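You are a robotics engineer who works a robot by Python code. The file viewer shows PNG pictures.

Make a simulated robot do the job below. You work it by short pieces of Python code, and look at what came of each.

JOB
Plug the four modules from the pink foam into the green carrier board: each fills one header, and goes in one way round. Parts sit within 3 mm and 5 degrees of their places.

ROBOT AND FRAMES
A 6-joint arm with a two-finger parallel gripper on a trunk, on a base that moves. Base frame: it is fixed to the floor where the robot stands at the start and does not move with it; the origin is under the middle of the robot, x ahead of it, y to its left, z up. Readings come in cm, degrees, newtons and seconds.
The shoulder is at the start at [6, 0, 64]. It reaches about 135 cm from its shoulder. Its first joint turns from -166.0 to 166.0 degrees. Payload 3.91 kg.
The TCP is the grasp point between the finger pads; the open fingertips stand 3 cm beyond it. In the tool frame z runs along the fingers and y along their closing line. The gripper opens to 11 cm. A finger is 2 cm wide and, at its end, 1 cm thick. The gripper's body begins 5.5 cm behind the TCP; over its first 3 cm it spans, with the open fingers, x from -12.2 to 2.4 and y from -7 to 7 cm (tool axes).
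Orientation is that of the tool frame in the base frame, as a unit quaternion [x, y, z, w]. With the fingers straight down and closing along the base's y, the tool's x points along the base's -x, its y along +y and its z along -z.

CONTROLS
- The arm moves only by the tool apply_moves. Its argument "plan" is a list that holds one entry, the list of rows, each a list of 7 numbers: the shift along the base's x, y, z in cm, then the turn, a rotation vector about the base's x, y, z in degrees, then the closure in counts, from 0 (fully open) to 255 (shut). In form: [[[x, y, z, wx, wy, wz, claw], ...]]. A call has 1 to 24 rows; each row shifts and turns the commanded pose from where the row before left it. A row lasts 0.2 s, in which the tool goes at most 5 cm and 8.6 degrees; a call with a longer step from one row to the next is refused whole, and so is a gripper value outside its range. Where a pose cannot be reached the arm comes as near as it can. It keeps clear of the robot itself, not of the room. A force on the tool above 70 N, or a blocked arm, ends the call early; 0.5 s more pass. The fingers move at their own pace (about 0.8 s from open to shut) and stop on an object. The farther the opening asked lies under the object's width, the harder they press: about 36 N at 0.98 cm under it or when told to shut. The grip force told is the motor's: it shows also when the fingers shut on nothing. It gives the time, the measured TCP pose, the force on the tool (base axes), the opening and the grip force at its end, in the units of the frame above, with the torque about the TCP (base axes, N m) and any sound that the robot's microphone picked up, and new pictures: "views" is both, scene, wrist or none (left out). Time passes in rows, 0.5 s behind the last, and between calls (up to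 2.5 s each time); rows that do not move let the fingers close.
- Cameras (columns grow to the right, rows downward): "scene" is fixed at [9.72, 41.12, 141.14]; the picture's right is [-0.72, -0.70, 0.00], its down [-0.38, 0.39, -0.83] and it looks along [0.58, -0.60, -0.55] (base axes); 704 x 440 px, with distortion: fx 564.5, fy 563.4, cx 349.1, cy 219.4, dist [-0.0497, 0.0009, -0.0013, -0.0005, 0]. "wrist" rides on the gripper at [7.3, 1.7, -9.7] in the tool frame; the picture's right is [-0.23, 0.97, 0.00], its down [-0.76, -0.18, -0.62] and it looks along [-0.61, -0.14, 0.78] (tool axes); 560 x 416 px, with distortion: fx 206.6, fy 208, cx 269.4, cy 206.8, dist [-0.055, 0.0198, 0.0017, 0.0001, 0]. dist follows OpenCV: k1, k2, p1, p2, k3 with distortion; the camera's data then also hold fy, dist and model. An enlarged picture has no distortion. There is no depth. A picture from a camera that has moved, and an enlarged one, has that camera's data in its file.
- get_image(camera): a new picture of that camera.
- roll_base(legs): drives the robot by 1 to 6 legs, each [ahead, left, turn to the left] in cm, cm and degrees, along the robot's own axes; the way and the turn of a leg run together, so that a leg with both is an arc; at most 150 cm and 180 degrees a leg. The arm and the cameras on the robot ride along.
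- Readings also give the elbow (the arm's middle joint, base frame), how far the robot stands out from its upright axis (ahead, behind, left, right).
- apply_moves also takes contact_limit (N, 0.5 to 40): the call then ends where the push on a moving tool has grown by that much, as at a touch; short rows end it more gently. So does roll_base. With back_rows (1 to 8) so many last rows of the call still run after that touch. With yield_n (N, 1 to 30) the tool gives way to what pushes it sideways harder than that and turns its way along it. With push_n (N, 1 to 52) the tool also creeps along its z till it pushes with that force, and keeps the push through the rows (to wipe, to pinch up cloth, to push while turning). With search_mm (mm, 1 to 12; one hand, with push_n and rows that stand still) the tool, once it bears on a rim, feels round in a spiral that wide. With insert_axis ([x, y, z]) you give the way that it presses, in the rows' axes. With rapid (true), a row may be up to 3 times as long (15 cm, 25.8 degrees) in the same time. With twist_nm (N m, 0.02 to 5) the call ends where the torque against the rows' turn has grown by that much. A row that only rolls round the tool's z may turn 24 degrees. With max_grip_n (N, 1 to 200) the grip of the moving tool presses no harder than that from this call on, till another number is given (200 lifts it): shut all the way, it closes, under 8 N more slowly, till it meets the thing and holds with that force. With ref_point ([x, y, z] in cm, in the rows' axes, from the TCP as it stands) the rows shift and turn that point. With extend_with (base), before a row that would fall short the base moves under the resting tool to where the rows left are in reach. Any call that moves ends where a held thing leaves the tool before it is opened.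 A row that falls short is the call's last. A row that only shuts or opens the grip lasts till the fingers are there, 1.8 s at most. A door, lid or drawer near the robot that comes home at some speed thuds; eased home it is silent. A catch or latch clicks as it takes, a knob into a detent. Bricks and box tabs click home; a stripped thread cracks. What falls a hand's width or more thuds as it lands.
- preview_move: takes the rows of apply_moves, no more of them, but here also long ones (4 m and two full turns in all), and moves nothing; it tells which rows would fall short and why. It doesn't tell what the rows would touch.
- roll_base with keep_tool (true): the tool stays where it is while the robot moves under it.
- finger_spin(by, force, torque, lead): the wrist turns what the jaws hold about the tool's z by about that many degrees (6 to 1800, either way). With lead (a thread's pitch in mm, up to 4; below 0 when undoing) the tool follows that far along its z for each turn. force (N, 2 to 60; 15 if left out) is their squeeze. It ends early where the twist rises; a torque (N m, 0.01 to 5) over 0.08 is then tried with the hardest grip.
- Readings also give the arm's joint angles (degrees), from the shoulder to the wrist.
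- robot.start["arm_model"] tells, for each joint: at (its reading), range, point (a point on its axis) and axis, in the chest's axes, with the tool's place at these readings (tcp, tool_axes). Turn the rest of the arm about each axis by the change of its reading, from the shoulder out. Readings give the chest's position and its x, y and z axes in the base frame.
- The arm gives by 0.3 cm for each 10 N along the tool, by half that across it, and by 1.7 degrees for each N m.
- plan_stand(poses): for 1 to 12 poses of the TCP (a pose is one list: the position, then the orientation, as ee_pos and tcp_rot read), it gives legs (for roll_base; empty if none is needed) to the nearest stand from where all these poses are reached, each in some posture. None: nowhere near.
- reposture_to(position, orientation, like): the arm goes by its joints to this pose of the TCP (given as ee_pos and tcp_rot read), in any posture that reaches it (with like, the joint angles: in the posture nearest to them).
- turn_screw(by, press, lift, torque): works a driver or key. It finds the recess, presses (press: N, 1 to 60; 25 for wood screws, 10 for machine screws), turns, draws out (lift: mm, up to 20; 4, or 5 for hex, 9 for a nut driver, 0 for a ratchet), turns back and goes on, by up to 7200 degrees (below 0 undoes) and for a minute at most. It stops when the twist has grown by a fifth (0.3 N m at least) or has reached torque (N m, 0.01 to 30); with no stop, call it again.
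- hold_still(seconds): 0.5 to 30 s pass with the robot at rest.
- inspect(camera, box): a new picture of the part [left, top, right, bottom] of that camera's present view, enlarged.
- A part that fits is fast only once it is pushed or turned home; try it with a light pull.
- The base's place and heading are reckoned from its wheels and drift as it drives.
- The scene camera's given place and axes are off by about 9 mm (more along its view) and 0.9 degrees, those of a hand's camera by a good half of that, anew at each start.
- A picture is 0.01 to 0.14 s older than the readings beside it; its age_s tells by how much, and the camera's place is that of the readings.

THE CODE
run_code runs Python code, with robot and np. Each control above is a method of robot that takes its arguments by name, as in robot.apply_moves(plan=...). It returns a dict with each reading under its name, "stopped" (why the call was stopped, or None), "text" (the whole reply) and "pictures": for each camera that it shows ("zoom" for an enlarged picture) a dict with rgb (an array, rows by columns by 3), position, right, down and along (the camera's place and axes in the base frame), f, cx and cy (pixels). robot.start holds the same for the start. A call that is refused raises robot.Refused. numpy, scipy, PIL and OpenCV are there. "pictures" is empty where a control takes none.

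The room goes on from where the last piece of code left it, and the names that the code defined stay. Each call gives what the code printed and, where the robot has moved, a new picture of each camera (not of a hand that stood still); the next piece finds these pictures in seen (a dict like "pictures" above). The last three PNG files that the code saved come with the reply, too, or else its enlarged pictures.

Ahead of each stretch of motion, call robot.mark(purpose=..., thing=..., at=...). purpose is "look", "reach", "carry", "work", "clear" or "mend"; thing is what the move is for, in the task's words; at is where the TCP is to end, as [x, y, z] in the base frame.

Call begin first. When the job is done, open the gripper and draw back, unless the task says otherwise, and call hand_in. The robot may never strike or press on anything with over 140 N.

Request:
begin()

```text
The code runs in /workdir/runs/start0.
t: 0.0
ee_pos: [55.52, -21.08, 114.02]
tcp_rot: [0.0, 1.0, 0.001, 0.0]
force: [-0.4, 0.0, -0.3]
wrist_torque: [-0.04, 0.01, 0.0]
gripper_width: 11.0
finger_force: 0.1
joint angles: [23.2, -4.7, 0.0, 87.6, 0.1, 96.9, -23.2]
elbow: [5.8, 0.0, 123.75]
robot x, y, heading: [0.11, 0.06, 0.0]
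stands out: [67.9, 30.5, 30.5, 30.5]
chest position: [6.11, -0.04, 63.93]
chest axes: [[1.0, 0.0, -0.0025], [0.0, 1.0, 0.0006], [0.0025, -0.0006, 1.0]]
at 0 s; pictures: scene, wrist
```

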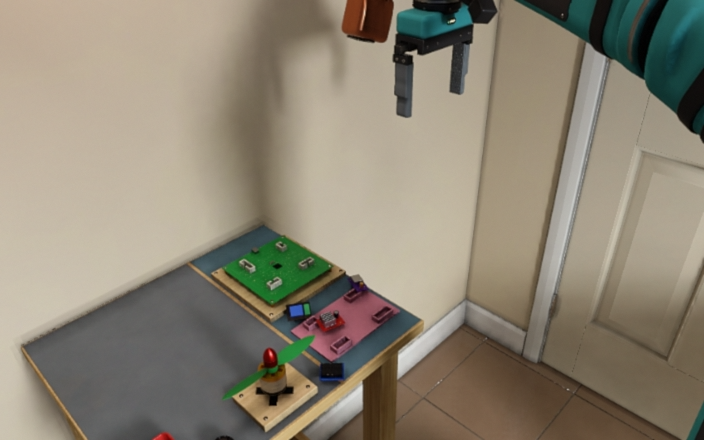

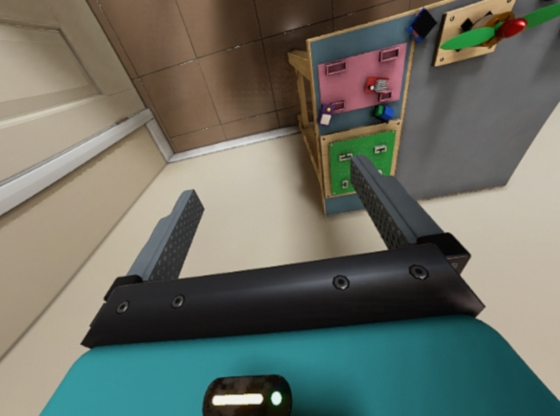

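```python
import numpy as np
from PIL import Image
print({k:v for k,v in robot.start.items() if k not in('pictures','text')})
for c,p in robot.start['pictures'].items():
    print(c,{k:v for k,v in p.items() if k!='rgb'})
r=robot.inspect(camera='scene',box=[200,215,420,395])
print(r['text']); z0=r['pictures']['zoom']; print({k:v for k,v in z0.items() if k!='rgb'},z0['rgb'].shape)
r=robot.inspect(camera='wrist',box=[290,0,460,210])
z1=r['pictures']['zoom']; print({k:v for k,v in z1.items() if k!='rgb'},z1['rgb'].shape)
```

```text
{'stopped': None, 't': 0.0, 'ee_pos': [55.52, -21.08, 114.02], 'tcp_rot': [0.0, 1.0, 0.001, 0.0], 'force': [-0.4, 0.0, -0.3], 'wrist_torque': [-0.04, 0.01, 0.0], 'gripper_width': 11.0, 'finger_force': 0.1, 'joint angles': [23.2, -4.7, 0.0, 87.6, 0.1, 96.9, -23.2], 'elbow': [5.8, 0.0, 123.75], 'robot x, y, heading': [0.11, 0.06, 0.0], 'stands out': [67.9, 30.5, 30.5, 30.5], 'chest position': [6.11, -0.04, 63.93], 'chest axes': [[1.0, 0.0, -0.0025], [0.0, 1.0, 0.0006], [0.0025, -0.0006, 1.0]], 'arm_model': {'at': [23.19, -4.68, 0.0, 87.62, 0.1, 96.94, -23.21], 'range': [[-164.0, 164.0], [-84.0, 118.0], [0.0, 0.0], [2.0, 147.0], [-164.0, 164.0], [-115.0, 115.0], [-172.0, 172.0]], 'point': [[-0.12, 0.03, -14.93], [-0.16, 0.04, 0.07], [-1.54, 0.62, 17.79], [-0.52, 0.17, 59.53], [14.92, -6.44, 66.31], [48.85, -20.99, 70.98], [48.88, -20.99, 63.98]], 'axis': [[0.0025, -0.0006, -1.0], [0.3939, 0.9192, 0.0004], [0.0, 0.0, 0.0], [0.3939, 0.9192, 0.0004], [0.9119, -0.3908, 0.1256], [0.3937, 0.9193, 0.002], [0.0052, 0.0, -1.0]], 'slides': [False, False, False, False, False, False, False], 'tcp': [48.95, -20.99, 50.48], 'tool_axes': [[-1.0, -0.0005, -0.0052], [-0.0005, 1.0, 0.0], [0.0052, 0.0, -1.0]]}}
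scene {'position': array([  9.72,  41.12, 141.14]), 'right': array([-0.7155, -0.6986,  0.    ]), 'down': array([-0.3846,  0.3939, -0.8348]), 'along': array([ 0.5832, -0.5974, -0.5505]), 'f': 564.5, 'cx': 349.1, 'cy': 219.4, 'fy': 563.4, 'dist': array([-0.0497,  0.0009, -0.0013, -0.0005,  0.    ]), 'model': 'radial', 'age_s': 0.018}
wrist {'position': array([ 48.18, -19.48, 123.63]), 'right': array([0.2248, 0.9744, 0.0023]), 'down': array([ 0.7612, -0.1772,  0.6238]), 'along': array([ 0.6082, -0.1385, -0.7816]), 'f': 206.6, 'cx': 269.4, 'cy': 206.8, 'fy': 208.0, 'dist': array([-0.055 ,  0.0198,  0.0017,  0.0001,  0.    ]), 'model': 'radial', 'age_s': 0.024}
2.43 times; it has an f, cx and cy of its own
{'position': array([  9.72,  41.12, 141.14]), 'right': array([-0.7155, -0.6986,  0.    ]), 'down': array([-0.3846,  0.3939, -0.8348]), 'along': array([ 0.5832, -0.5974, -0.5505]), 'f': 1369.0, 'cx': 447.7, 'cy': 10.6, 'age_s': 0.018} (442, 704, 3)
{'position': array([ 48.18, -19.48, 123.63]), 'right': array([0.2248, 0.9744, 0.0023]), 'down': array([ 0.7612, -0.1772,  0.6238]), 'along': array([ 0.6082, -0.1385, -0.7816]), 'f': 392.1, 'cx': 72.2, 'cy': 407.6, 'age_s': 0.024} (414, 560, 3)
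at 0 s; pictures: 002_zoom.png, 003_zoom.png
```

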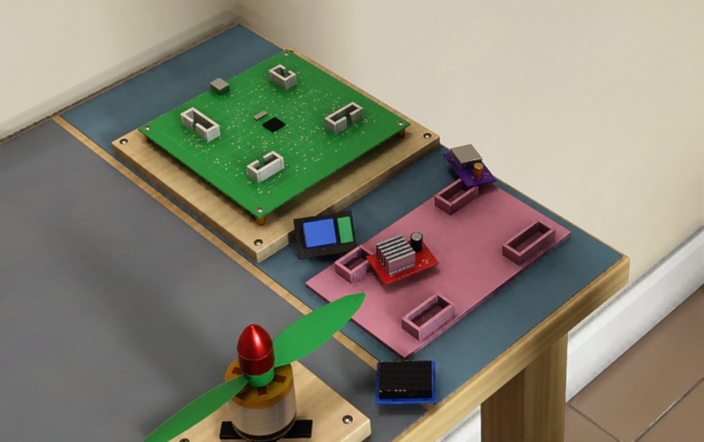

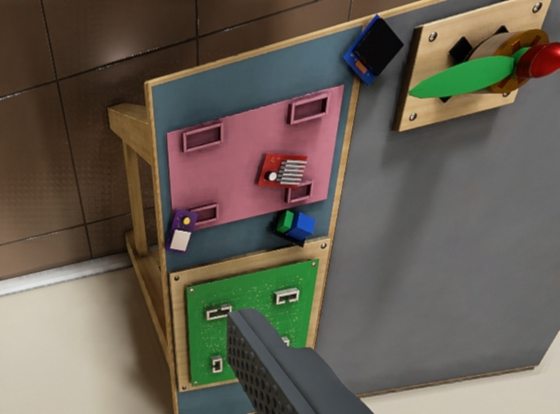

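```python
Z={}
def zoom(cam,box,name=None):
    r=robot.inspect(camera=cam,box=box); z=r['pictures']['zoom']
    if name: Z[name]=z
    return z
zoom('scene',[280,268,397,341],'s_foam')
zoom('scene',[290,320,380,390],'s_blue')
zoom('scene',[220,232,337,305],'s_board')
```

```text
at 0 s; pictures: 004_zoom.png, 005_zoom.png, 006_zoom.png
```

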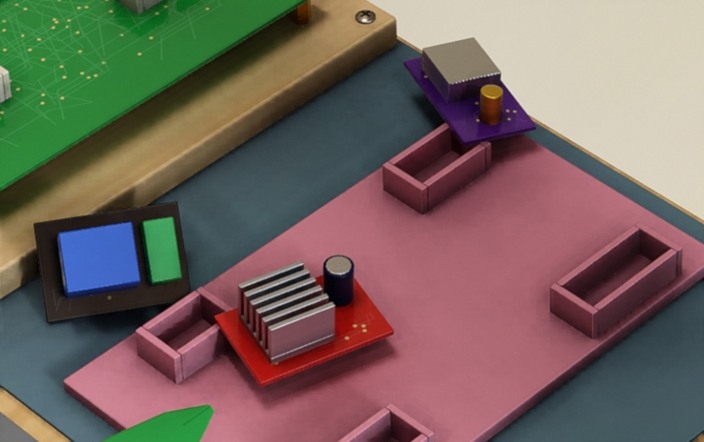

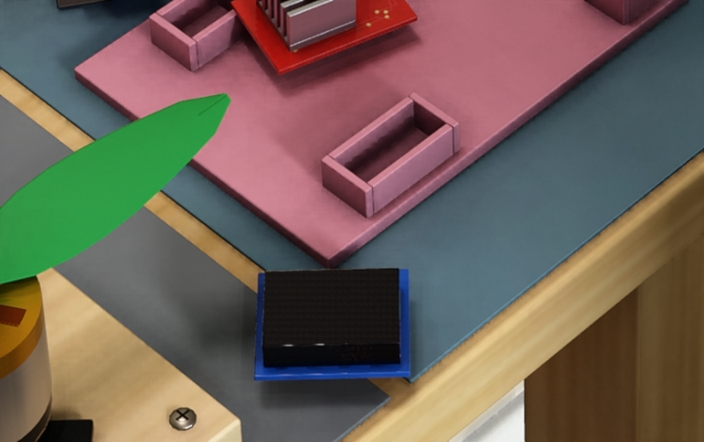

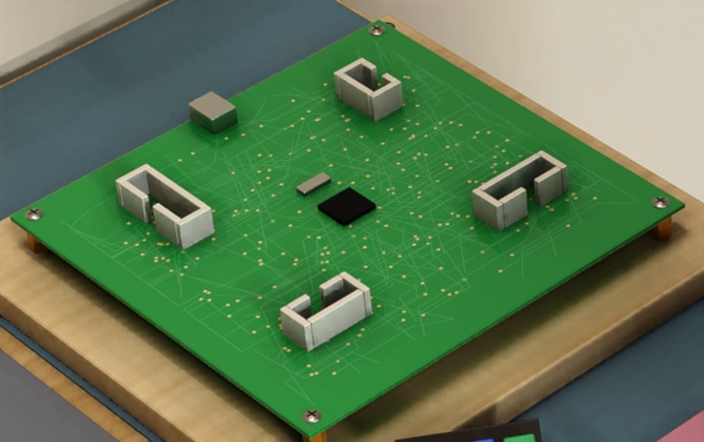

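```python
zoom('wrist',[310,60,410,135],'w_foam')
zoom('wrist',[355,0,455,75],'w_blue')
zoom('wrist',[315,125,415,200],'w_board')
```

```text
at 0 s; pictures: 007_zoom.png, 008_zoom.png, 009_zoom.png
```

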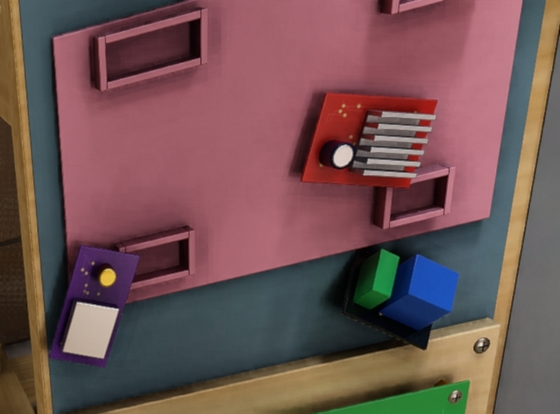

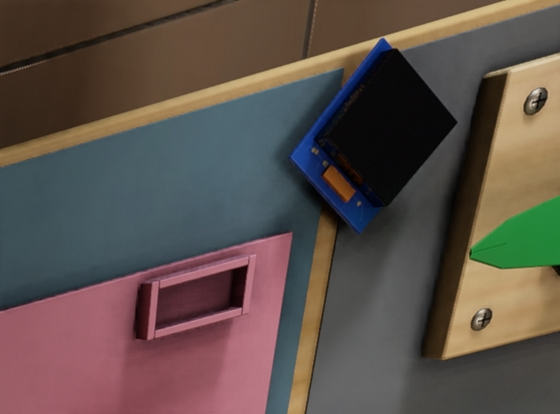

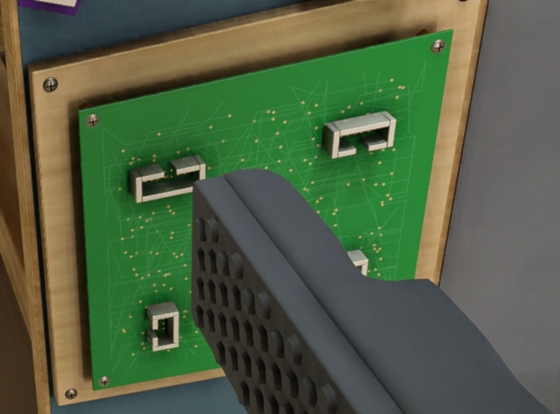

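```python
import cv2
from scipy.spatial.transform import Rotation as Rot
def ray(p,uv):
    u,v=uv
    if 'dist' in p and p.get('dist') is not None:
        K=np.array([[p['f'],0,p['cx']],[0,p.get('fy',p['f']),p['cy']],[0,0,1.]])
        x,y=cv2.undistortPoints(np.array([[[u,v]]],float),K,np.array(p['dist'],float))[0,0]
    else:
        x=(u-p['cx'])/p['f']; y=(v-p['cy'])/p['f']
    d=x*np.array(p['right'])+y*np.array(p['down'])+np.array(p['along'])
    return np.array(p['position'],float),d/np.linalg.norm(d)
def tri(*obs):
    A=np.zeros((3,3));b=np.zeros(3);rs=[]
    for p,uv in obs:
        o,d=ray(p,uv);M=np.eye(3)-np.outer(d,d);A+=M;b+=M@o;rs.append((o,M))
    X=np.linalg.solve(A,b)
    return X,[round(float(np.linalg.norm(M@(X-o))),2) for o,M in rs]
def onz(p,uv,z):
    o,d=ray(p,uv);return o+d*(z-o[2])/d[2]
def proj(p,X):
    X=np.atleast_2d(X)-np.array(p['position'])
    c=np.stack([X@p['right'],X@p['down'],X@p['along']],1)
    x=c[:,0]/c[:,2];y=c[:,1]/c[:,2]
    if 'dist' in p:
        k1,k2,p1,p2,k3=p['dist'];r2=x*x+y*y;g=1+k1*r2+k2*r2*r2+k3*r2**3
        x,y=x*g+2*p1*x*y+p2*(r2+2*x*x),y*g+p1*(r2+2*y*y)+2*p2*x*y
    return np.stack([p['f']*x+p['cx'],p.get('fy',p['f'])*y+p['cy']],1)
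np.set_printoptions(precision=2,suppress=True,linewidth=150)
for n,a,b in [('screw near -y',(660,203),(93,120)),('near +y',(311,416),(438,46)),('far -y',(377,31),(104,381))]:
    print(n,tri((Z['s_board'],a),(Z['w_board'],b)))
print('purple cyl top',tri((Z['s_foam'],(490,91)),(Z['w_foam'],(107,276))))
print('red cap top',tri((Z['s_foam'],(339,265)),(Z['w_foam'],(343,155))))
print('foam corner +x+y',tri((Z['s_foam'],(65,383)),(Z['w_foam'],(490,217))))
print('foam corner -x+y',tri((Z['s_blue'],(331,260)),(Z['w_blue'],(292,233))))
print('base screw',tri((Z['s_foam'],(365,16)),(Z['w_board'],(51,85))))
print('prop tip',tri((Z['s_blue'],(228,96)),(Z['w_blue'],(471,255))))
print('mat corner',tri((Z['s_blue'],(411,380)),(Z['w_blue'],(343,68))))
```

```text
screw near -y (array([ 66.46, -10.84,  81.74]), [1.17, 1.17])
near +y (array([66.53,  1.78, 81.71]), [1.12, 1.12])
far -y (array([ 78.8 , -10.83,  81.94]), [1.22, 1.22])
purple cyl top (array([ 59.19, -11.08,  81.75]), [1.09, 1.09])
red cap top (array([57.09, -3.21, 81.95]), [1.1, 1.1])
foam corner +x+y (array([60.79,  3.02, 79.8 ]), [1.18, 1.18])
foam corner -x+y (array([51.87,  3.01, 79.75]), [1.13, 1.13])
base screw (array([ 65.18, -12.15,  80.59]), [1.19, 1.19])
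prop tip (array([52.93,  4.85, 85.6 ]), [1.05, 1.05])
mat corner (array([48.25,  4.  , 79.33]), [1.08, 1.08])
at 0 s; pictures: none, as the robot has not moved
```

```python
from PIL import ImageDraw
def crop(p,box,s=3,grid=None):
    im=Image.fromarray(np.asarray(p['rgb']).astype(np.uint8)).crop(box).resize((int((box[2]-box[0])*s),int((box[3]-box[1])*s)),Image.BICUBIC)
    return im
def sheet(ims,name,cols=2):
    w=max(i.width for i in ims);h=max(i.height for i in ims);rows=(len(ims)+cols-1)//cols
    S=Image.new('RGB',(w*cols,h*rows))
    for k,i in enumerate(ims):S.paste(i,((k%cols)*w,(k//cols)*h))
    S.save(name)
def gam(im,g=0.6):
    return Image.fromarray((255*(np.asarray(im)/255.)**g).astype(np.uint8))
sheet([gam(crop(Z['s_foam'],(20,180,220,340))),gam(crop(Z['s_foam'],(205,235,405,395))),gam(crop(Z['s_foam'],(370,20,570,180))),gam(crop(Z['s_blue'],(230,250,430,410)))],'a.png')
sheet([gam(crop(Z['w_foam'],(320,220,480,380))),gam(crop(Z['w_foam'],(290,60,450,220))),gam(crop(Z['w_foam'],(20,225,180,385))),gam(crop(Z['w_blue'],(260,25,480,245),480/220))],'b.png')
zoom('scene',[100,200,500,440],'s_tab')
```

```text
at 0 s; pictures: a.png, b.png
```

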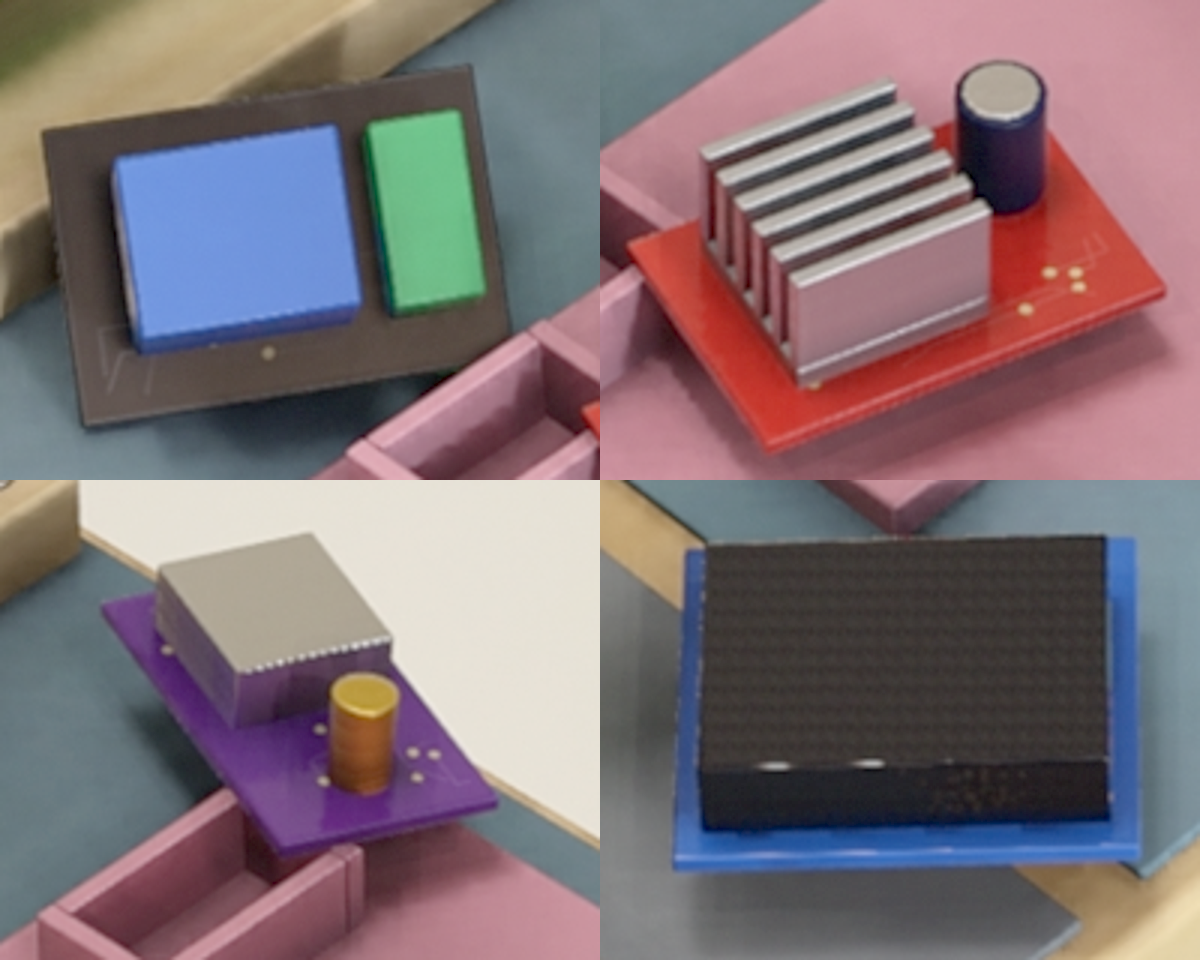

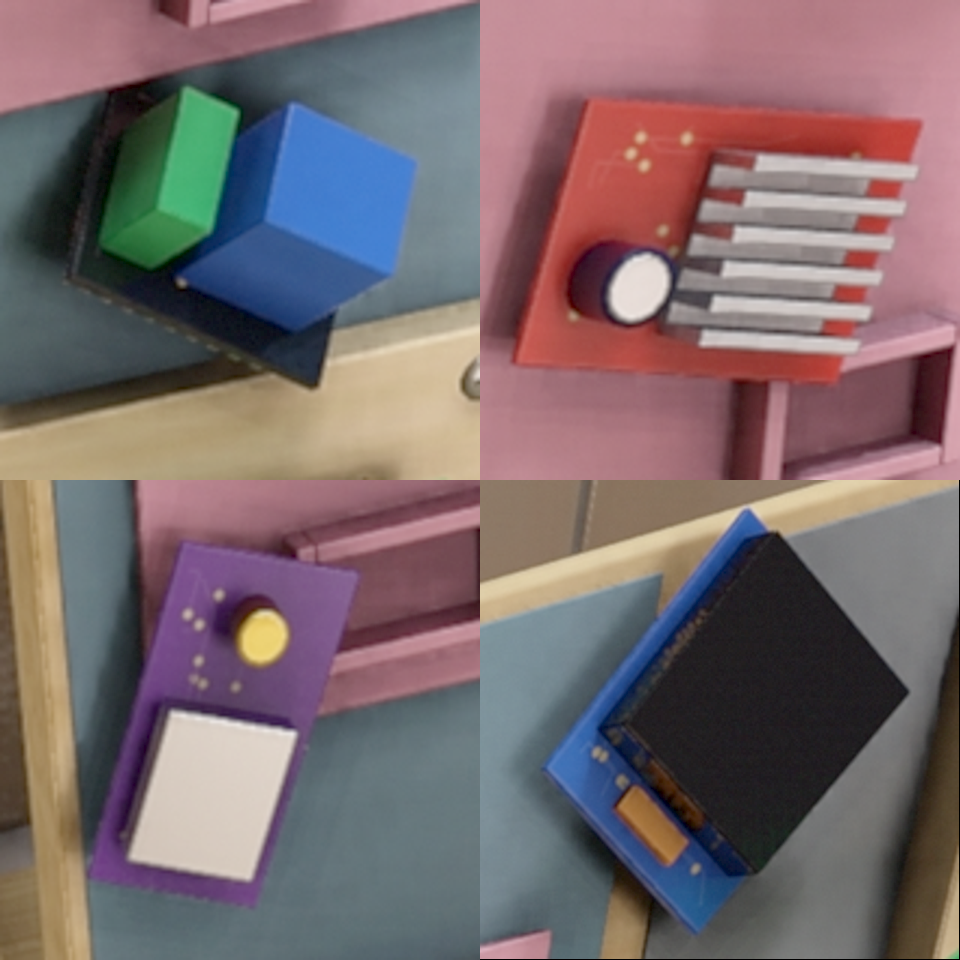

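```python
from scipy.optimize import least_squares
def pa(k,uv):
    name,o,off={0:('s_foam',(20,180),(0,0)),1:('s_foam',(205,235),(600,0)),2:('s_foam',(370,20),(0,480)),3:('s_blue',(230,250),(600,480))}[k]
    return name,(o[0]+(uv[0]-off[0]+.5)/3-.5,o[1]+(uv[1]-off[1]+.5)/3-.5)
def pb(k,uv):
    name,o,off,s={0:('w_foam',(320,220),(0,0),3),1:('w_foam',(290,60),(480,0),3),2:('w_foam',(20,225),(0,480),3),3:('w_blue',(260,25),(480,480),480/220)}[k]
    return name,(o[0]+(uv[0]-off[0]+.5)/s-.5,o[1]+(uv[1]-off[1]+.5)/s-.5)
OBS={}
def add(n,*o): OBS.setdefault(n,[]).extend(o)
for n,k,a,b in [('kA',0,(43,130),(320,387)),('kB',0,(470,66),(68,278)),
 ('kr1',0,(118,158),(390,273)),('kr2',0,(335,126),(264,222)),('kr3',0,(359,303),(293,104)),('kr4',0,(140,337),(415,160)),
 ('kg1',0,(366,122),(211,232)),('kg2',0,(458,111),(156,208)),('kg3',0,(484,295),(184,87)),('kg4',0,(396,305),(239,108)),
 ('rA',1,(629,245),(838,383)),('rB',1,(772,444),(921,121)),('rC',1,(1165,288),(588,100)),('rcap',1,(1002,91),(639,286)),
 ('pA',2,(101,603),(255,907)),('pB',2,(283,848),(358,572)),('pC',2,(497,798),(183,542)),
 ('pc1',2,(159,565),(251,881)),('pc2',2,(313,534),(127,860)),('pc3',2,(390,637),(168,710)),('pc4',2,(241,672),(297,729)),('psma',2,(365,694),(262,636)),
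 ('bA',3,(686,550),(696,935)),('bB',3,(1135,538),(546,769)),('bC',3,(1140,862),(749,509)),
 ('bd1',3,(707,545),(755,874)),('bd2',3,(1105,536),(629,726)),('bd3',3,(1108,760),(778,532)),('bd4',3,(700,768),(908,691))]:
    add(n,pa(k,a),pb(k,b))
for n,a,b in [('s_nm',(660,203),(93,120)),('s_np',(311,416),(438,46)),('s_fm',(377,31),(104,381))]: add(n,('s_board',a),('w_board',b))
add('foam_pp',('s_foam',(65,383)),('w_foam',(490,217)));add('foam_mp',('s_blue',(331,260)),('w_blue',(292,233)))
add('base_nm',('s_foam',(365,16)),('w_board',(51,85)));add('mat',('s_blue',(411,380)),('w_blue',(343,68)))
add('proptip',('s_blue',(228,96)),('w_blue',(471,255)));add('pscrew',('s_blue',(181,418)),('w_blue',(536,101)))
def corr(p,d):
    # d: translation (camera axes), rotation vector (camera axes, deg)
    R=np.stack([p['right'],p['down'],p['along']],1); U,_,Vt=np.linalg.svd(R);R=U@Vt
    R2=R@Rot.from_rotvec(np.radians(d[3:6])).as_matrix()
    q=dict(p);q['position']=np.array(p['position'])+R@d[:3];q['right'],q['down'],q['along']=R2.T
    return q
names=list(OBS)
def res0(x):
    C={n:corr(Z[n],x[:6] if n[0]=='s' else x[6:12]) for n in Z};r=[]
    for i,n in enumerate(names):
        for im,uv in OBS[n]: r.extend((proj(C[im],x[12+3*i:15+3*i])[0]-uv)/0.8)
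    r.extend(x[:6]/[.5,.5,.9,.52,.52,.52]);r.extend(x[6:12]/[.3,.3,.4,.3,.3,.3])
    P=dict(zip(names,x[12:].reshape(-1,3)))
    r+= [(P['s_nm'][2]-P['s_np'][2])/.05,(P['s_nm'][2]-P['s_fm'][2])/.05,(P['foam_pp'][2]-P['foam_mp'][2])/.05]
    return np.array(r)
x0=np.r_[np.zeros(12),np.concatenate([tri(*[(Z[i],uv) for i,uv in OBS[n]])[0] for n in names])]
s=least_squares(res0,x0,loss='soft_l1');print(s.x[:12],np.sqrt(np.mean(s.fun**2)))
P=dict(zip(names,s.x[12:].reshape(-1,3)));dS,dW=s.x[:6],s.x[6:12]
for n in names:print(n,P[n])
```

```text
[-0.39  0.04  0.28  0.65 -0.82  0.51 -0.09 -0.04 -0.13  0.26  0.15  0.  ] 0.5893461104874471
kA [65.17  1.15 81.88]
kB [63.14 -2.03 81.83]
kr1 [63.7   1.45 82.64]
kr2 [62.71 -0.13 82.62]
kr3 [61.74  0.52 81.61]
kr4 [62.78  2.08 81.59]
kg1 [62.82 -0.57 82.3 ]
kg2 [62.38 -1.24 82.27]
kg3 [61.4  -0.58 81.19]
kg4 [61.78  0.07 81.26]
rA [59.45  0.01 81.51]
rB [56.98  0.68 81.33]
rC [55.97 -2.94 81.28]
rcap [57.69 -2.74 82.55]
pA [ 63.27 -10.64  81.51]
pB [59.56 -9.25 81.55]
pC [ 58.79 -11.25  81.37]
pc1 [ 62.69 -10.82  82.18]
pc2 [ 62.13 -12.29  82.  ]
pc3 [ 60.5  -11.66  82.04]
pc4 [ 60.99 -10.19  82.22]
psma [ 59.8  -10.58  82.4 ]
bA [52.9   5.18 80.98]
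bB [50.54  2.76 80.99]
bC [48.4   4.88 80.89]
bd1 [52.33  5.45 81.66]
bd2 [50.26  3.36 81.7 ]
bd3 [48.71  4.85 81.69]
bd4 [50.77  6.96 81.69]
s_nm [ 67.14 -10.33  82.24]
s_np [67.16  2.31 82.22]
s_fm [ 79.72 -10.32  82.24]
foam_pp [61.33  3.5  80.39]
foam_mp [52.44  3.42 80.4 ]
base_nm [ 65.83 -11.63  81.15]
mat [48.84  4.39 80.03]
proptip [53.47  5.28 86.16]
pscrew [50.83  9.33 81.31]
at 0 s; pictures: none, as the robot has not moved
```

```python
zoom('scene',[215,325,325,420],'s_prop')
zoom('wrist',[430,0,560,97],'w_prop')
zoom('scene',[325,0,515,125],'s_hand')
```

```text
at 0 s; pictures: 011_zoom.png, 012_zoom.png, 013_zoom.png
```

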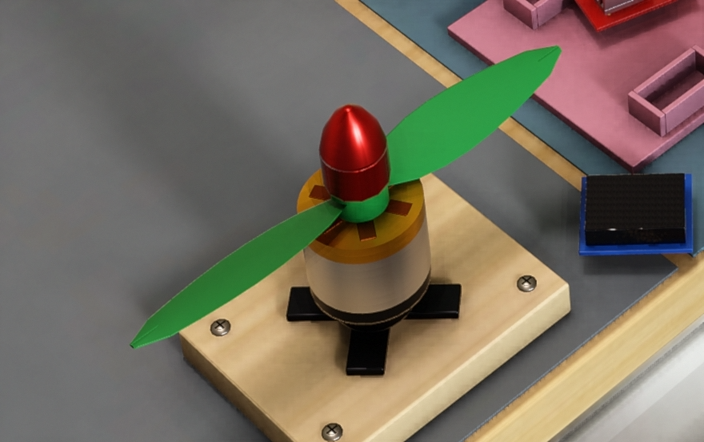

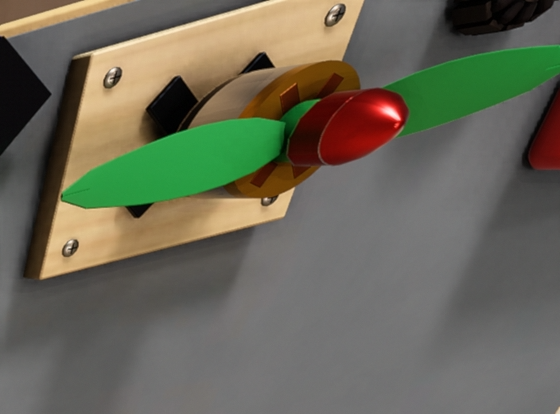

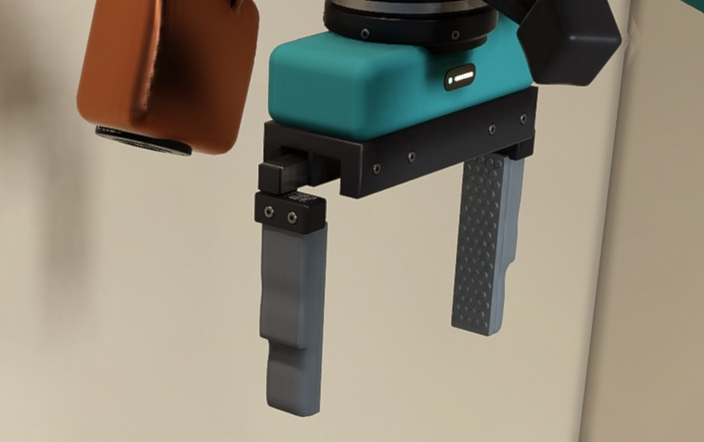

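```python
HB=[(465,140,585,240),(265,260,385,360),(310,40,430,140),(105,155,225,255)]
sheet([crop(Z['s_board'],b,5) for b in HB],'a.png')
S0=corr(robot.start['pictures']['scene'],dS);W0=corr(robot.start['pictures']['wrist'],dW)
print('table far corner',onz(S0,(262,223),80),onz(S0,(22,345),80),'wrist',onz(W0,(326,216),80),onz(W0,(505,187),80))
print('baseboard',onz(S0,(465,323),0),onz(S0,(400,377),0),onz(S0,(520,352),0))
```

```text
table far corner [ 89.16 -12.63  80.  ] [88.73 33.96 80.  ] wrist [ 88.57 -12.3   80.  ] [89.19 34.36 80.  ]
baseboard [ 87.22 -92.65   0.  ] [ 87.74 -57.41   0.  ] [ 65.46 -93.67   0.  ]
at 0 s; pictures: a.png
```

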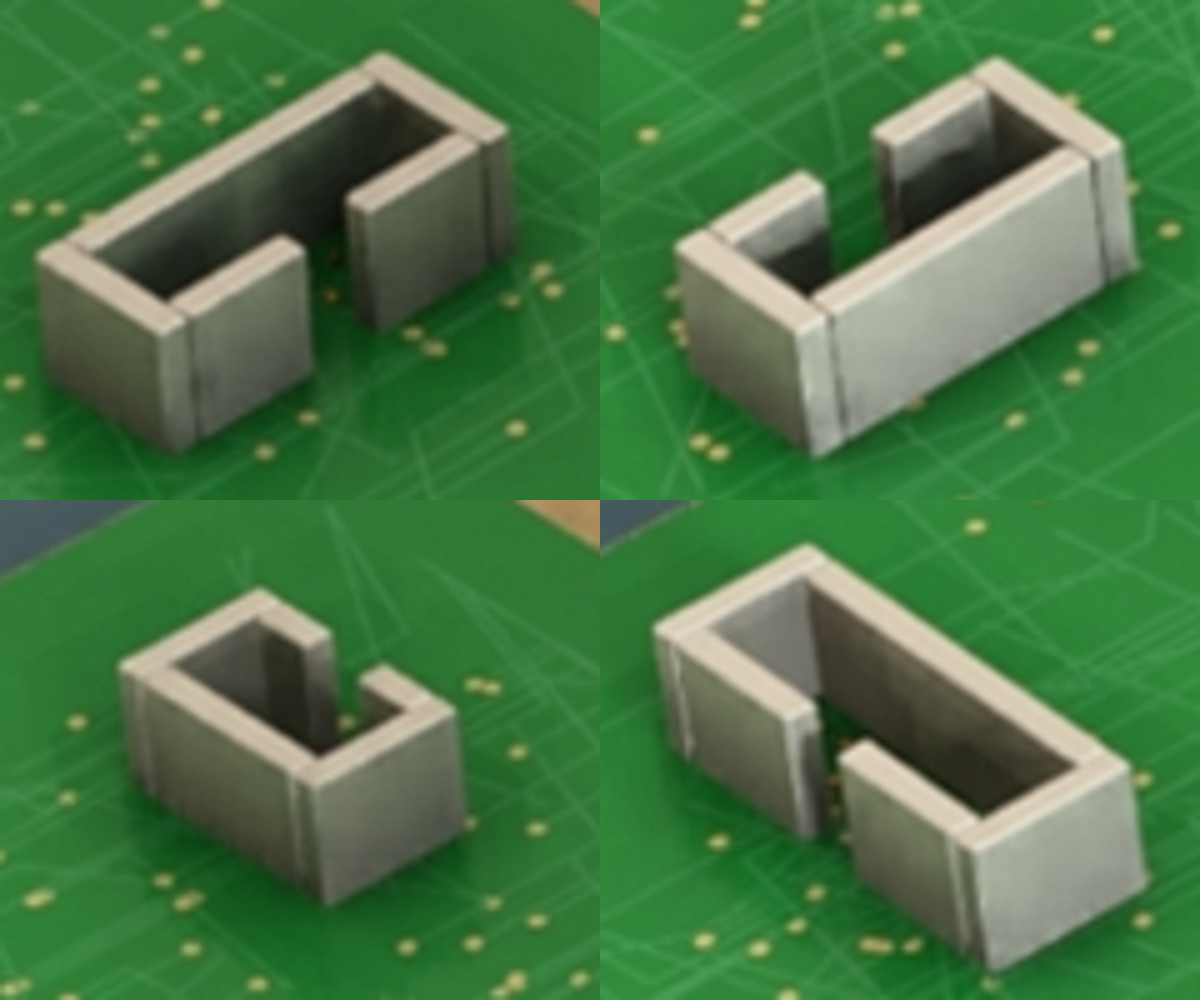

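```python
C={n:corr(Z[n],dS if n[0]=='s' else dW) for n in Z}
def ph(k,uv):
    b=HB[k];return (b[0]+(uv[0]-(k%2)*600+.5)/5-.5,b[1]+(uv[1]-(k//2)*500+.5)/5-.5)
HC={0:[(38,255),(382,51),(508,130),(165,337)],1:[(674,246),(997,56),(1122,141),(797,335)],2:[(119,667),(262,588),(457,711),(314,790)],3:[(654,629),(809,542),(1132,763),(974,853)]}
for k in HC:
    Q=np.array([onz(C['s_board'],ph(k,uv),83.1) for uv in HC[k]]);print(k,Q.mean(0),np.linalg.norm(Q-np.roll(Q,1,0),axis=1))
print('h0 bottom',onz(C['s_board'],ph(0,(180,456)),82.24),onz(C['s_board'],ph(0,(165,337)),83.1))
for nm,im,pts in [('-x-y','s_foam',[(551,287),(638,226),(682,249),(594,313)]),('+x-y','s_foam',[(383,166),(447,124),(491,147),(424,189)]),('+x+y','s_foam',[(137,330),(201,287),(243,313),(178,357)]),('-x+y','s_blue',[(322,160),(413,93),(460,122),(367,191)])]:
    Q=np.array([onz(C[im],uv,81.1) for uv in pts]);print(nm,Q.mean(0),np.linalg.norm(Q-np.roll(Q,1,0),axis=1))
print('nose',tri((C['s_prop'],(348,107)),(C['w_prop'],(402,108))))
print('tip',tri((C['s_prop'],(559,47)),(C['w_prop'],(62,197))))
for uv in [(130,124),(200,119),(280,122),(130,207),(200,200),(280,160)]:print(onz(C['w_prop'],uv,86.2))
# hand
ee=np.array(robot.start['ee_pos'])
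def ony(p,uv,ax,val):
    o,d=ray(p,uv);return o+d*(val-o[ax])/d[ax]
for uv in [(267,407),(303,417),(318,412)]:print('tip',ony(C['s_hand'],uv,2,111.02)-ee)
for uv in [(451,325),(489,336),(501,329)]:print('tip2',ony(C['s_hand'],uv,2,111.02)-ee)
for uv in [(78,112),(140,143),(225,155),(245,145),(258,20)]:print('orange',ony(C['s_hand'],uv,1,ee[1]+2)-ee)
for uv in [(533,83),(590,85),(620,35),(520,25)]:print('cam',ony(C['s_hand'],uv,1,ee[1]+2)-ee)
```

```text
0 [70.04 -7.63 83.1 ] [1.09 2.64 1.09 2.63]
1 [69.83 -0.39 83.1 ] [1.07 2.25 1.07 2.26]
2 [77.03 -7.81 83.1 ] [1.82 1.11 1.83 1.1 ]
3 [76.81 -0.18 83.1 ] [3.   1.11 3.02 1.12]
h0 bottom [69.47 -6.35 82.24] [69.47 -6.31 83.1 ]
-x-y [53.56 -8.74 81.1 ] [1.45 3.31 1.43 3.39]
+x-y [60.07 -8.69 81.1 ] [1.47 2.46 1.55 2.49]
+x+y [60.1   0.29 81.1 ] [1.49 2.21 1.5  2.23]
-x+y [53.59  0.3  81.1 ] [1.46 3.02 1.48 3.07]
nose (array([53.2 , 12.92, 89.32]), [0.21, 0.21])
tip (array([53.47,  5.29, 86.17]), [0.0, 0.0])
[51.88  6.93 86.2 ]
[52.27  9.18 86.2 ]
[52.95 11.85 86.2 ]
[54.3   7.69 86.2 ]
[54.64 10.03 86.2 ]
[54.06 12.3  86.2 ]
tip [ 1.66  6.23 -3.  ]
tip [-0.04  6.05 -3.  ]
tip [-0.15  5.26 -3.  ]
tip2 [ 1.82 -6.19 -3.  ]
tip2 [-0.18 -6.18 -3.  ]
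tip2 [-0.06 -7.23 -3.  ]
orange [16.35  2.    5.18]
orange [12.64  2.    4.52]
orange [7.85 2.   4.89]
orange [6.79 2.   5.48]
orange [ 6.28  2.   10.34]
cam [-6.39  2.    9.97]
cam [-8.66  2.   10.26]
cam [-9.58  2.   12.02]
cam [-5.63  2.   11.79]
at 0 s; pictures: none, as the robot has not moved
```

```python
from scipy.interpolate import CubicSpline
from scipy.spatial.transform import RotationSpline, Slerp
R0=Rot.from_quat([0,1,0,0])
def ori(yaw,tilt=0,side=0):
    # yaw about z; tilt>0 swings the fingers away from the camera side (camera goes low)
    return Rot.from_euler('z',yaw,degrees=True)*Rot.from_euler('y',-tilt,degrees=True)*Rot.from_euler('x',side,degrees=True)*R0
st=robot.start
Rs=Rot.from_quat(st['tcp_rot']);pw=st['pictures']['wrist']
CAM_T=Rs.inv().apply(np.array(pw['position'])-st['ee_pos']);CAM_R=Rs.inv().as_matrix()@np.stack([pw['right'],pw['down'],pw['along']],1)
print(CAM_T,CAM_R)
def wcam(p,R):
    q={k:pw[k] for k in('f','fy','cx','cy','dist')};q['position']=np.array(p)+R.apply(CAM_T);q['right'],q['down'],q['along']=(R.as_matrix()@CAM_R).T;return q
cmd={'p':np.array(st['ee_pos']),'R':Rs,'c':0}
def claw(w): return float(np.clip(255*(1-w/11.),0,255))
def path(wps,v=4.0,w=7.0,nmin=2,n=None):
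    # wps: list of (pos,Rot,claw); smooth path from the commanded pose
    Ps=np.array([cmd['p']]+[np.array(a[0],float) for a in wps]);Rr=Rot.concatenate([cmd['R']]+[a[1] for a in wps]);Cs=[cmd['c']]+[a[2] for a in wps]
    d=[max(np.linalg.norm(Ps[i+1]-Ps[i])/v,np.degrees((Rr[i+1]*Rr[i].inv()).magnitude())/w,1e-3) for i in range(len(wps))]
    T=np.r_[0,np.cumsum(d)]
    from scipy.interpolate import PchipInterpolator
    fp=PchipInterpolator(T,Ps);fr=Slerp(T,Rr)
    N=n or max(nmin,int(np.ceil(T[-1]*1.15))+1)
    while True:
        e=min(3,N//2);wt=np.ones(N)
        for i in range(e-1): wt[i]=wt[-1-i]=(i+1)/e
        t=np.minimum(np.r_[0,np.cumsum(wt)]/wt.sum()*T[-1],T[-1])
        pp=fp(t);rr=fr(t);cc=np.interp(t,T,Cs)
        rows=[list(map(float,np.r_[pp[i+1]-pp[i],np.degrees((rr[i+1]*rr[i].inv()).as_rotvec()),round(cc[i+1])])) for i in range(N)]
        a=np.array(rows)
        if np.linalg.norm(a[:,:3],axis=1).max()<4.95 and np.linalg.norm(a[:,3:6],axis=1).max()<8.5: return rows
        N+=1
LOG=[]
def brief(r): print({k:r.get(k) for k in('stopped','t','ee_pos','tcp_rot','force','wrist_torque','gripper_width','finger_force','joint angles')}, [l for l in r['text'].split('\n') if 'sound' in l or 'heard' in l])
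def run(rows,**kw):
    global last
    for i in range(0,len(rows),24):
        ch=rows[i:i+24];r=robot.apply_moves(plan=[ch],**kw);LOG.append(r);last=r
        if r['stopped'] or any(k in kw for k in('push_n','yield_n')):
            cmd['p']=np.array(r['ee_pos']);cmd['R']=Rot.from_quat(r['tcp_rot']);cmd['c']=ch[-1][6]
            if r['stopped']:break
        else:
            for a in ch:
                cmd['p']=cmd['p']+a[:3];cmd['R']=Rot.from_rotvec(np.radians(a[3:6]))*cmd['R'];cmd['c']=a[6]
    brief(r);print('cmd',cmd['p'],'err',np.array(r['ee_pos'])-cmd['p'],np.degrees((Rot.from_quat(r['tcp_rot'])*cmd['R'].inv()).as_rotvec()))
    return r
MODS={'red':(57.7,-1.47,80.7),'purple':(61,-10.9,80.8),'black':(63.7,0,80.5),'blue':(50.65,5.03,80.3)}
Rl=ori(90,54);pl=np.array([66,-27,88.])-Rl.apply(CAM_T);print('tcp',pl,'tips',pl+Rl.apply([1,5.5,3]),pl+Rl.apply([1,-5.5,3]))
q=wcam(pl,Rl)
for k,v in MODS.items():print(k,proj(q,v))
rows=path([(pl,Rl,0)]);print(len(rows))
print(robot.preview_move(plan=[rows])['text'])
```

```text
[ 7.34  1.62 -9.61] [[-0.22 -0.76 -0.61]
 [ 0.97 -0.18 -0.14]
 [-0.   -0.62  0.78]]
tcp [ 67.62 -14.91  88.29] tips [ 62.12 -13.07  85.72] [ 73.12 -13.07  85.72]
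red [[355.44 120.5 ]]
purple [[345.81  86.78]]
black [[304.12 133.35]]
blue [[391.64 123.17]]
18
every row is in reach
at 0 s; pictures: scene, wrist
```

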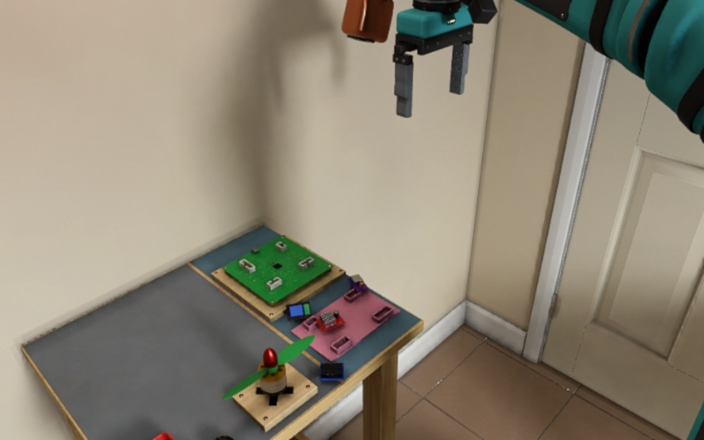

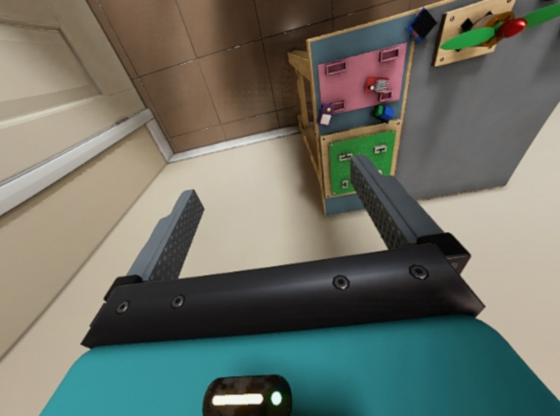

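```python
POSE={n:(np.array(st['ee_pos']),Rs) for n in Z}
robot.mark(purpose='look',thing='the plugs and keys under the four modules',at=[float(v) for v in pl])
r=run(rows,views='both')
def wz(X,name,half=46.5,cam='wrist',r=None):
    r=r or last
    p=r['pictures'].get(cam) or robot.get_image(camera=cam)['pictures'][cam]
    u,v=proj(corr(p,dW if cam=='wrist' else dS),X)[0];H,W=p['rgb'].shape[:2];hh=half*H/W
    u=np.clip(u,half,W-half);v=np.clip(v,hh,H-hh)
    z=zoom(cam,[int(round(u-half)),int(round(v-hh)),int(round(u+half)),int(round(v+hh))],name)
    POSE[name]=(np.array(r['ee_pos']),Rot.from_quat(r['tcp_rot']));return z
for k,v in MODS.items(): wz(v,'w1_'+k)
sheet([gam(Image.fromarray(Z['w1_'+k]['rgb']),0.7) for k in MODS],'a.png')
```

```text
{'stopped': None, 't': 5.2, 'ee_pos': [67.61, -14.72, 88.3], 'tcp_rot': [0.63, -0.63, -0.322, -0.321], 'force': [0.2, 0.7, -0.2], 'wrist_torque': [-0.02, -0.02, 0.02], 'gripper_width': 11.0, 'finger_force': 0.0, 'joint angles': [27.0, 12.8, 0.0, 103.5, 46.3, 93.9, -126.9]} []
cmd [ 67.62 -14.91  88.29] err [-0.01  0.19  0.01] [0.07 0.07 0.04]
at 5 s; pictures: scene, wrist, a.png
```

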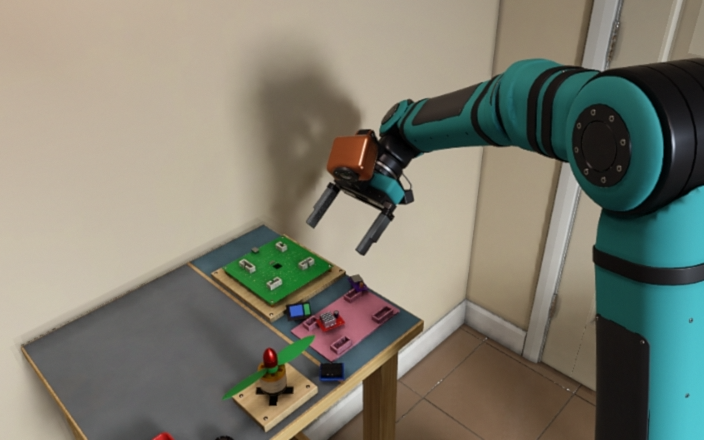

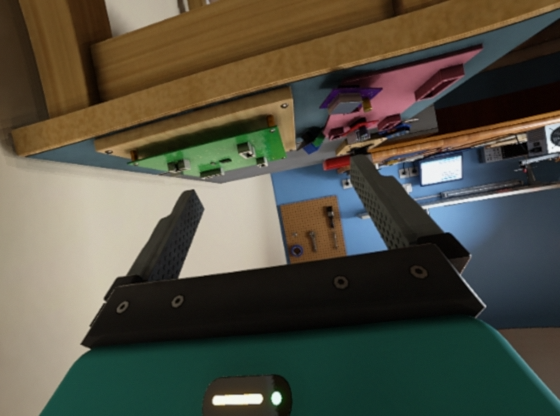

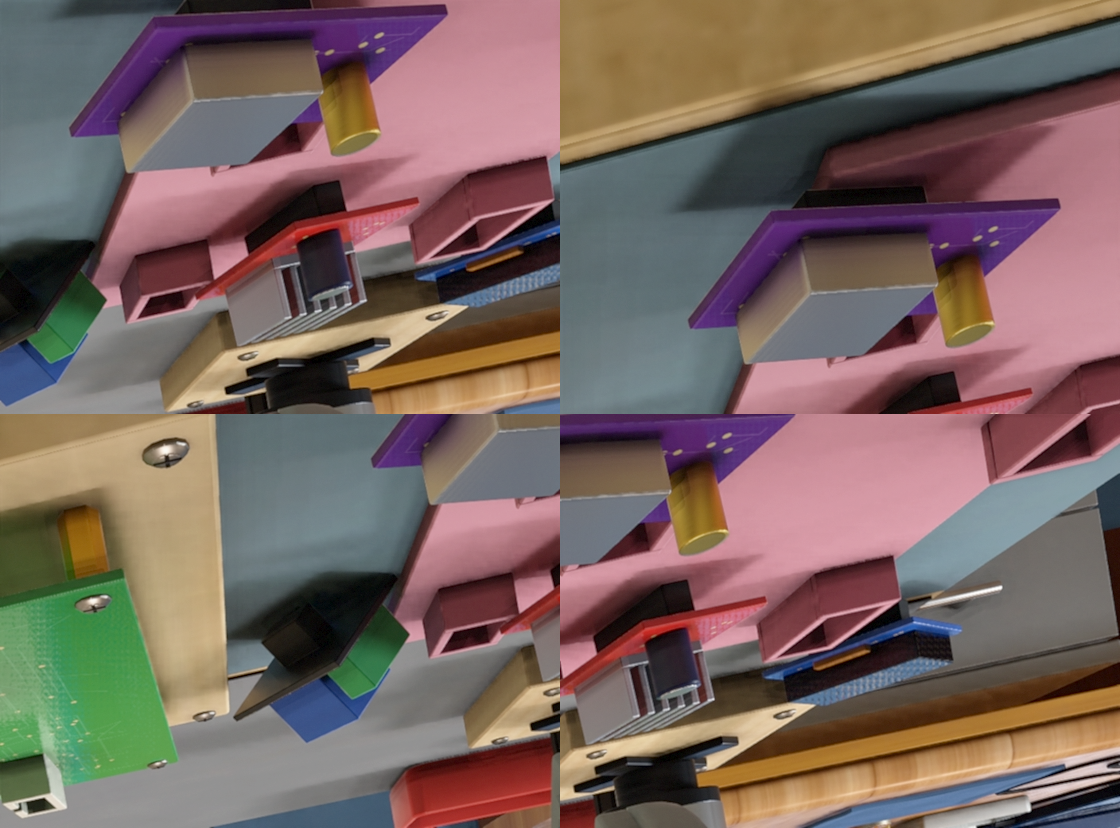

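```python
def avgz(name,cam='wrist',n=6):
    z=Z[name];base=last['pictures'][cam]
    # retake the same box several times to average grain
    return z
def wzavg(X,name,n=6,half=46.5,cam='wrist'):
    acc=[np.asarray(wz(X,name,half,cam)['rgb'],float) for i in range(n)]
    Z[name]=dict(Z[name]);Z[name]['rgb']=np.mean(acc,0);return Z[name]
for k,v in MODS.items(): wzavg(v,'w1_'+k)
def bright(p,box,s,g=0.45,gain=1.0):
    a=np.asarray(p['rgb'],np.float32)[box[1]:box[3],box[0]:box[2]]
    a=cv2.resize(a,None,fx=s,fy=s,interpolation=cv2.INTER_CUBIC)
    return Image.fromarray((255*np.clip(a*gain/255,0,1)**g).astype(np.uint8))
B1={'red':(220,150,380,280),'purple':(210,140,390,270),'black':(220,160,380,310),'blue':(250,150,420,270)}
sheet([bright(Z['w1_'+k],B1[k],4,0.5,2.0) for k in MODS],'a.png')
```

```text
at 5 s; pictures: a.png
```

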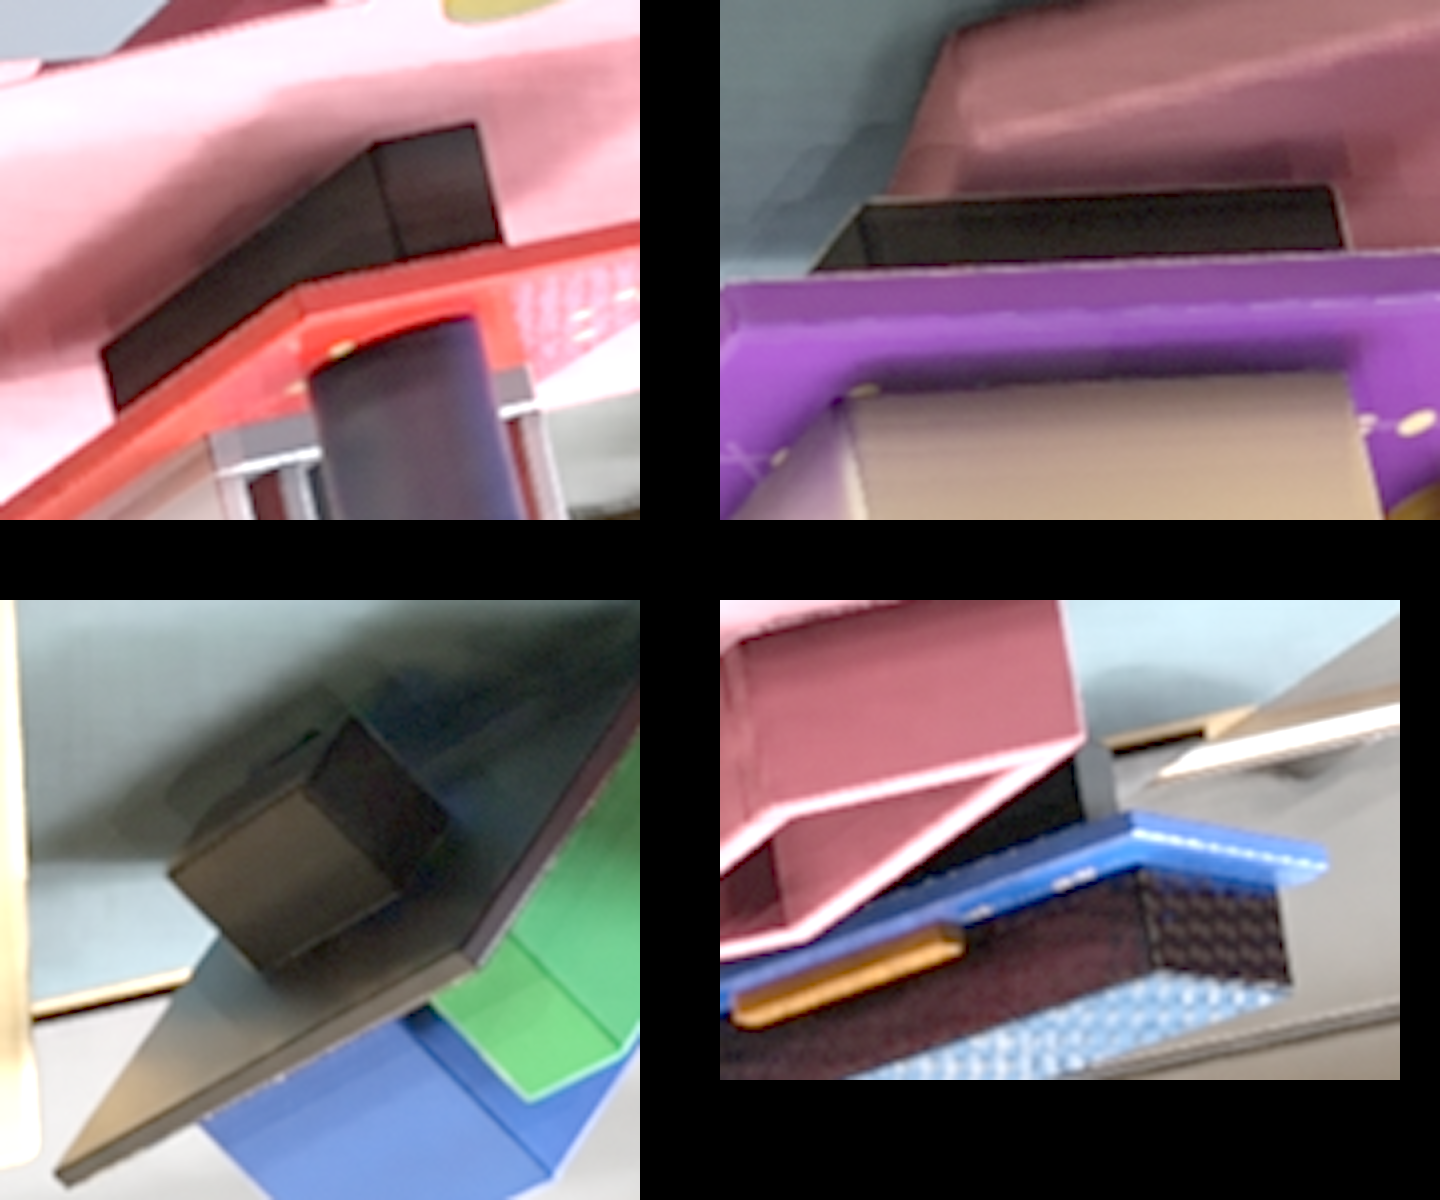

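```python
sheet([bright(Z['w1_black'],(250,170,345,265),8,0.6,4.0),bright(Z['w1_blue'],(275,165,370,245),8,0.6,4.0)],'a.png')
wzavg((73,-7,82.5),'w1_board',n=3,half=95)
Image.fromarray(Z['w1_board']['rgb'].astype(np.uint8)).resize((1400,1035),Image.BICUBIC).save('b.png')
sheet([bright(Z['w1_'+k],(0,0,560,414),1.5,0.7,1.0) for k in MODS],'c.png')
```

```text
at 5 s; pictures: a.png, b.png, c.png
```

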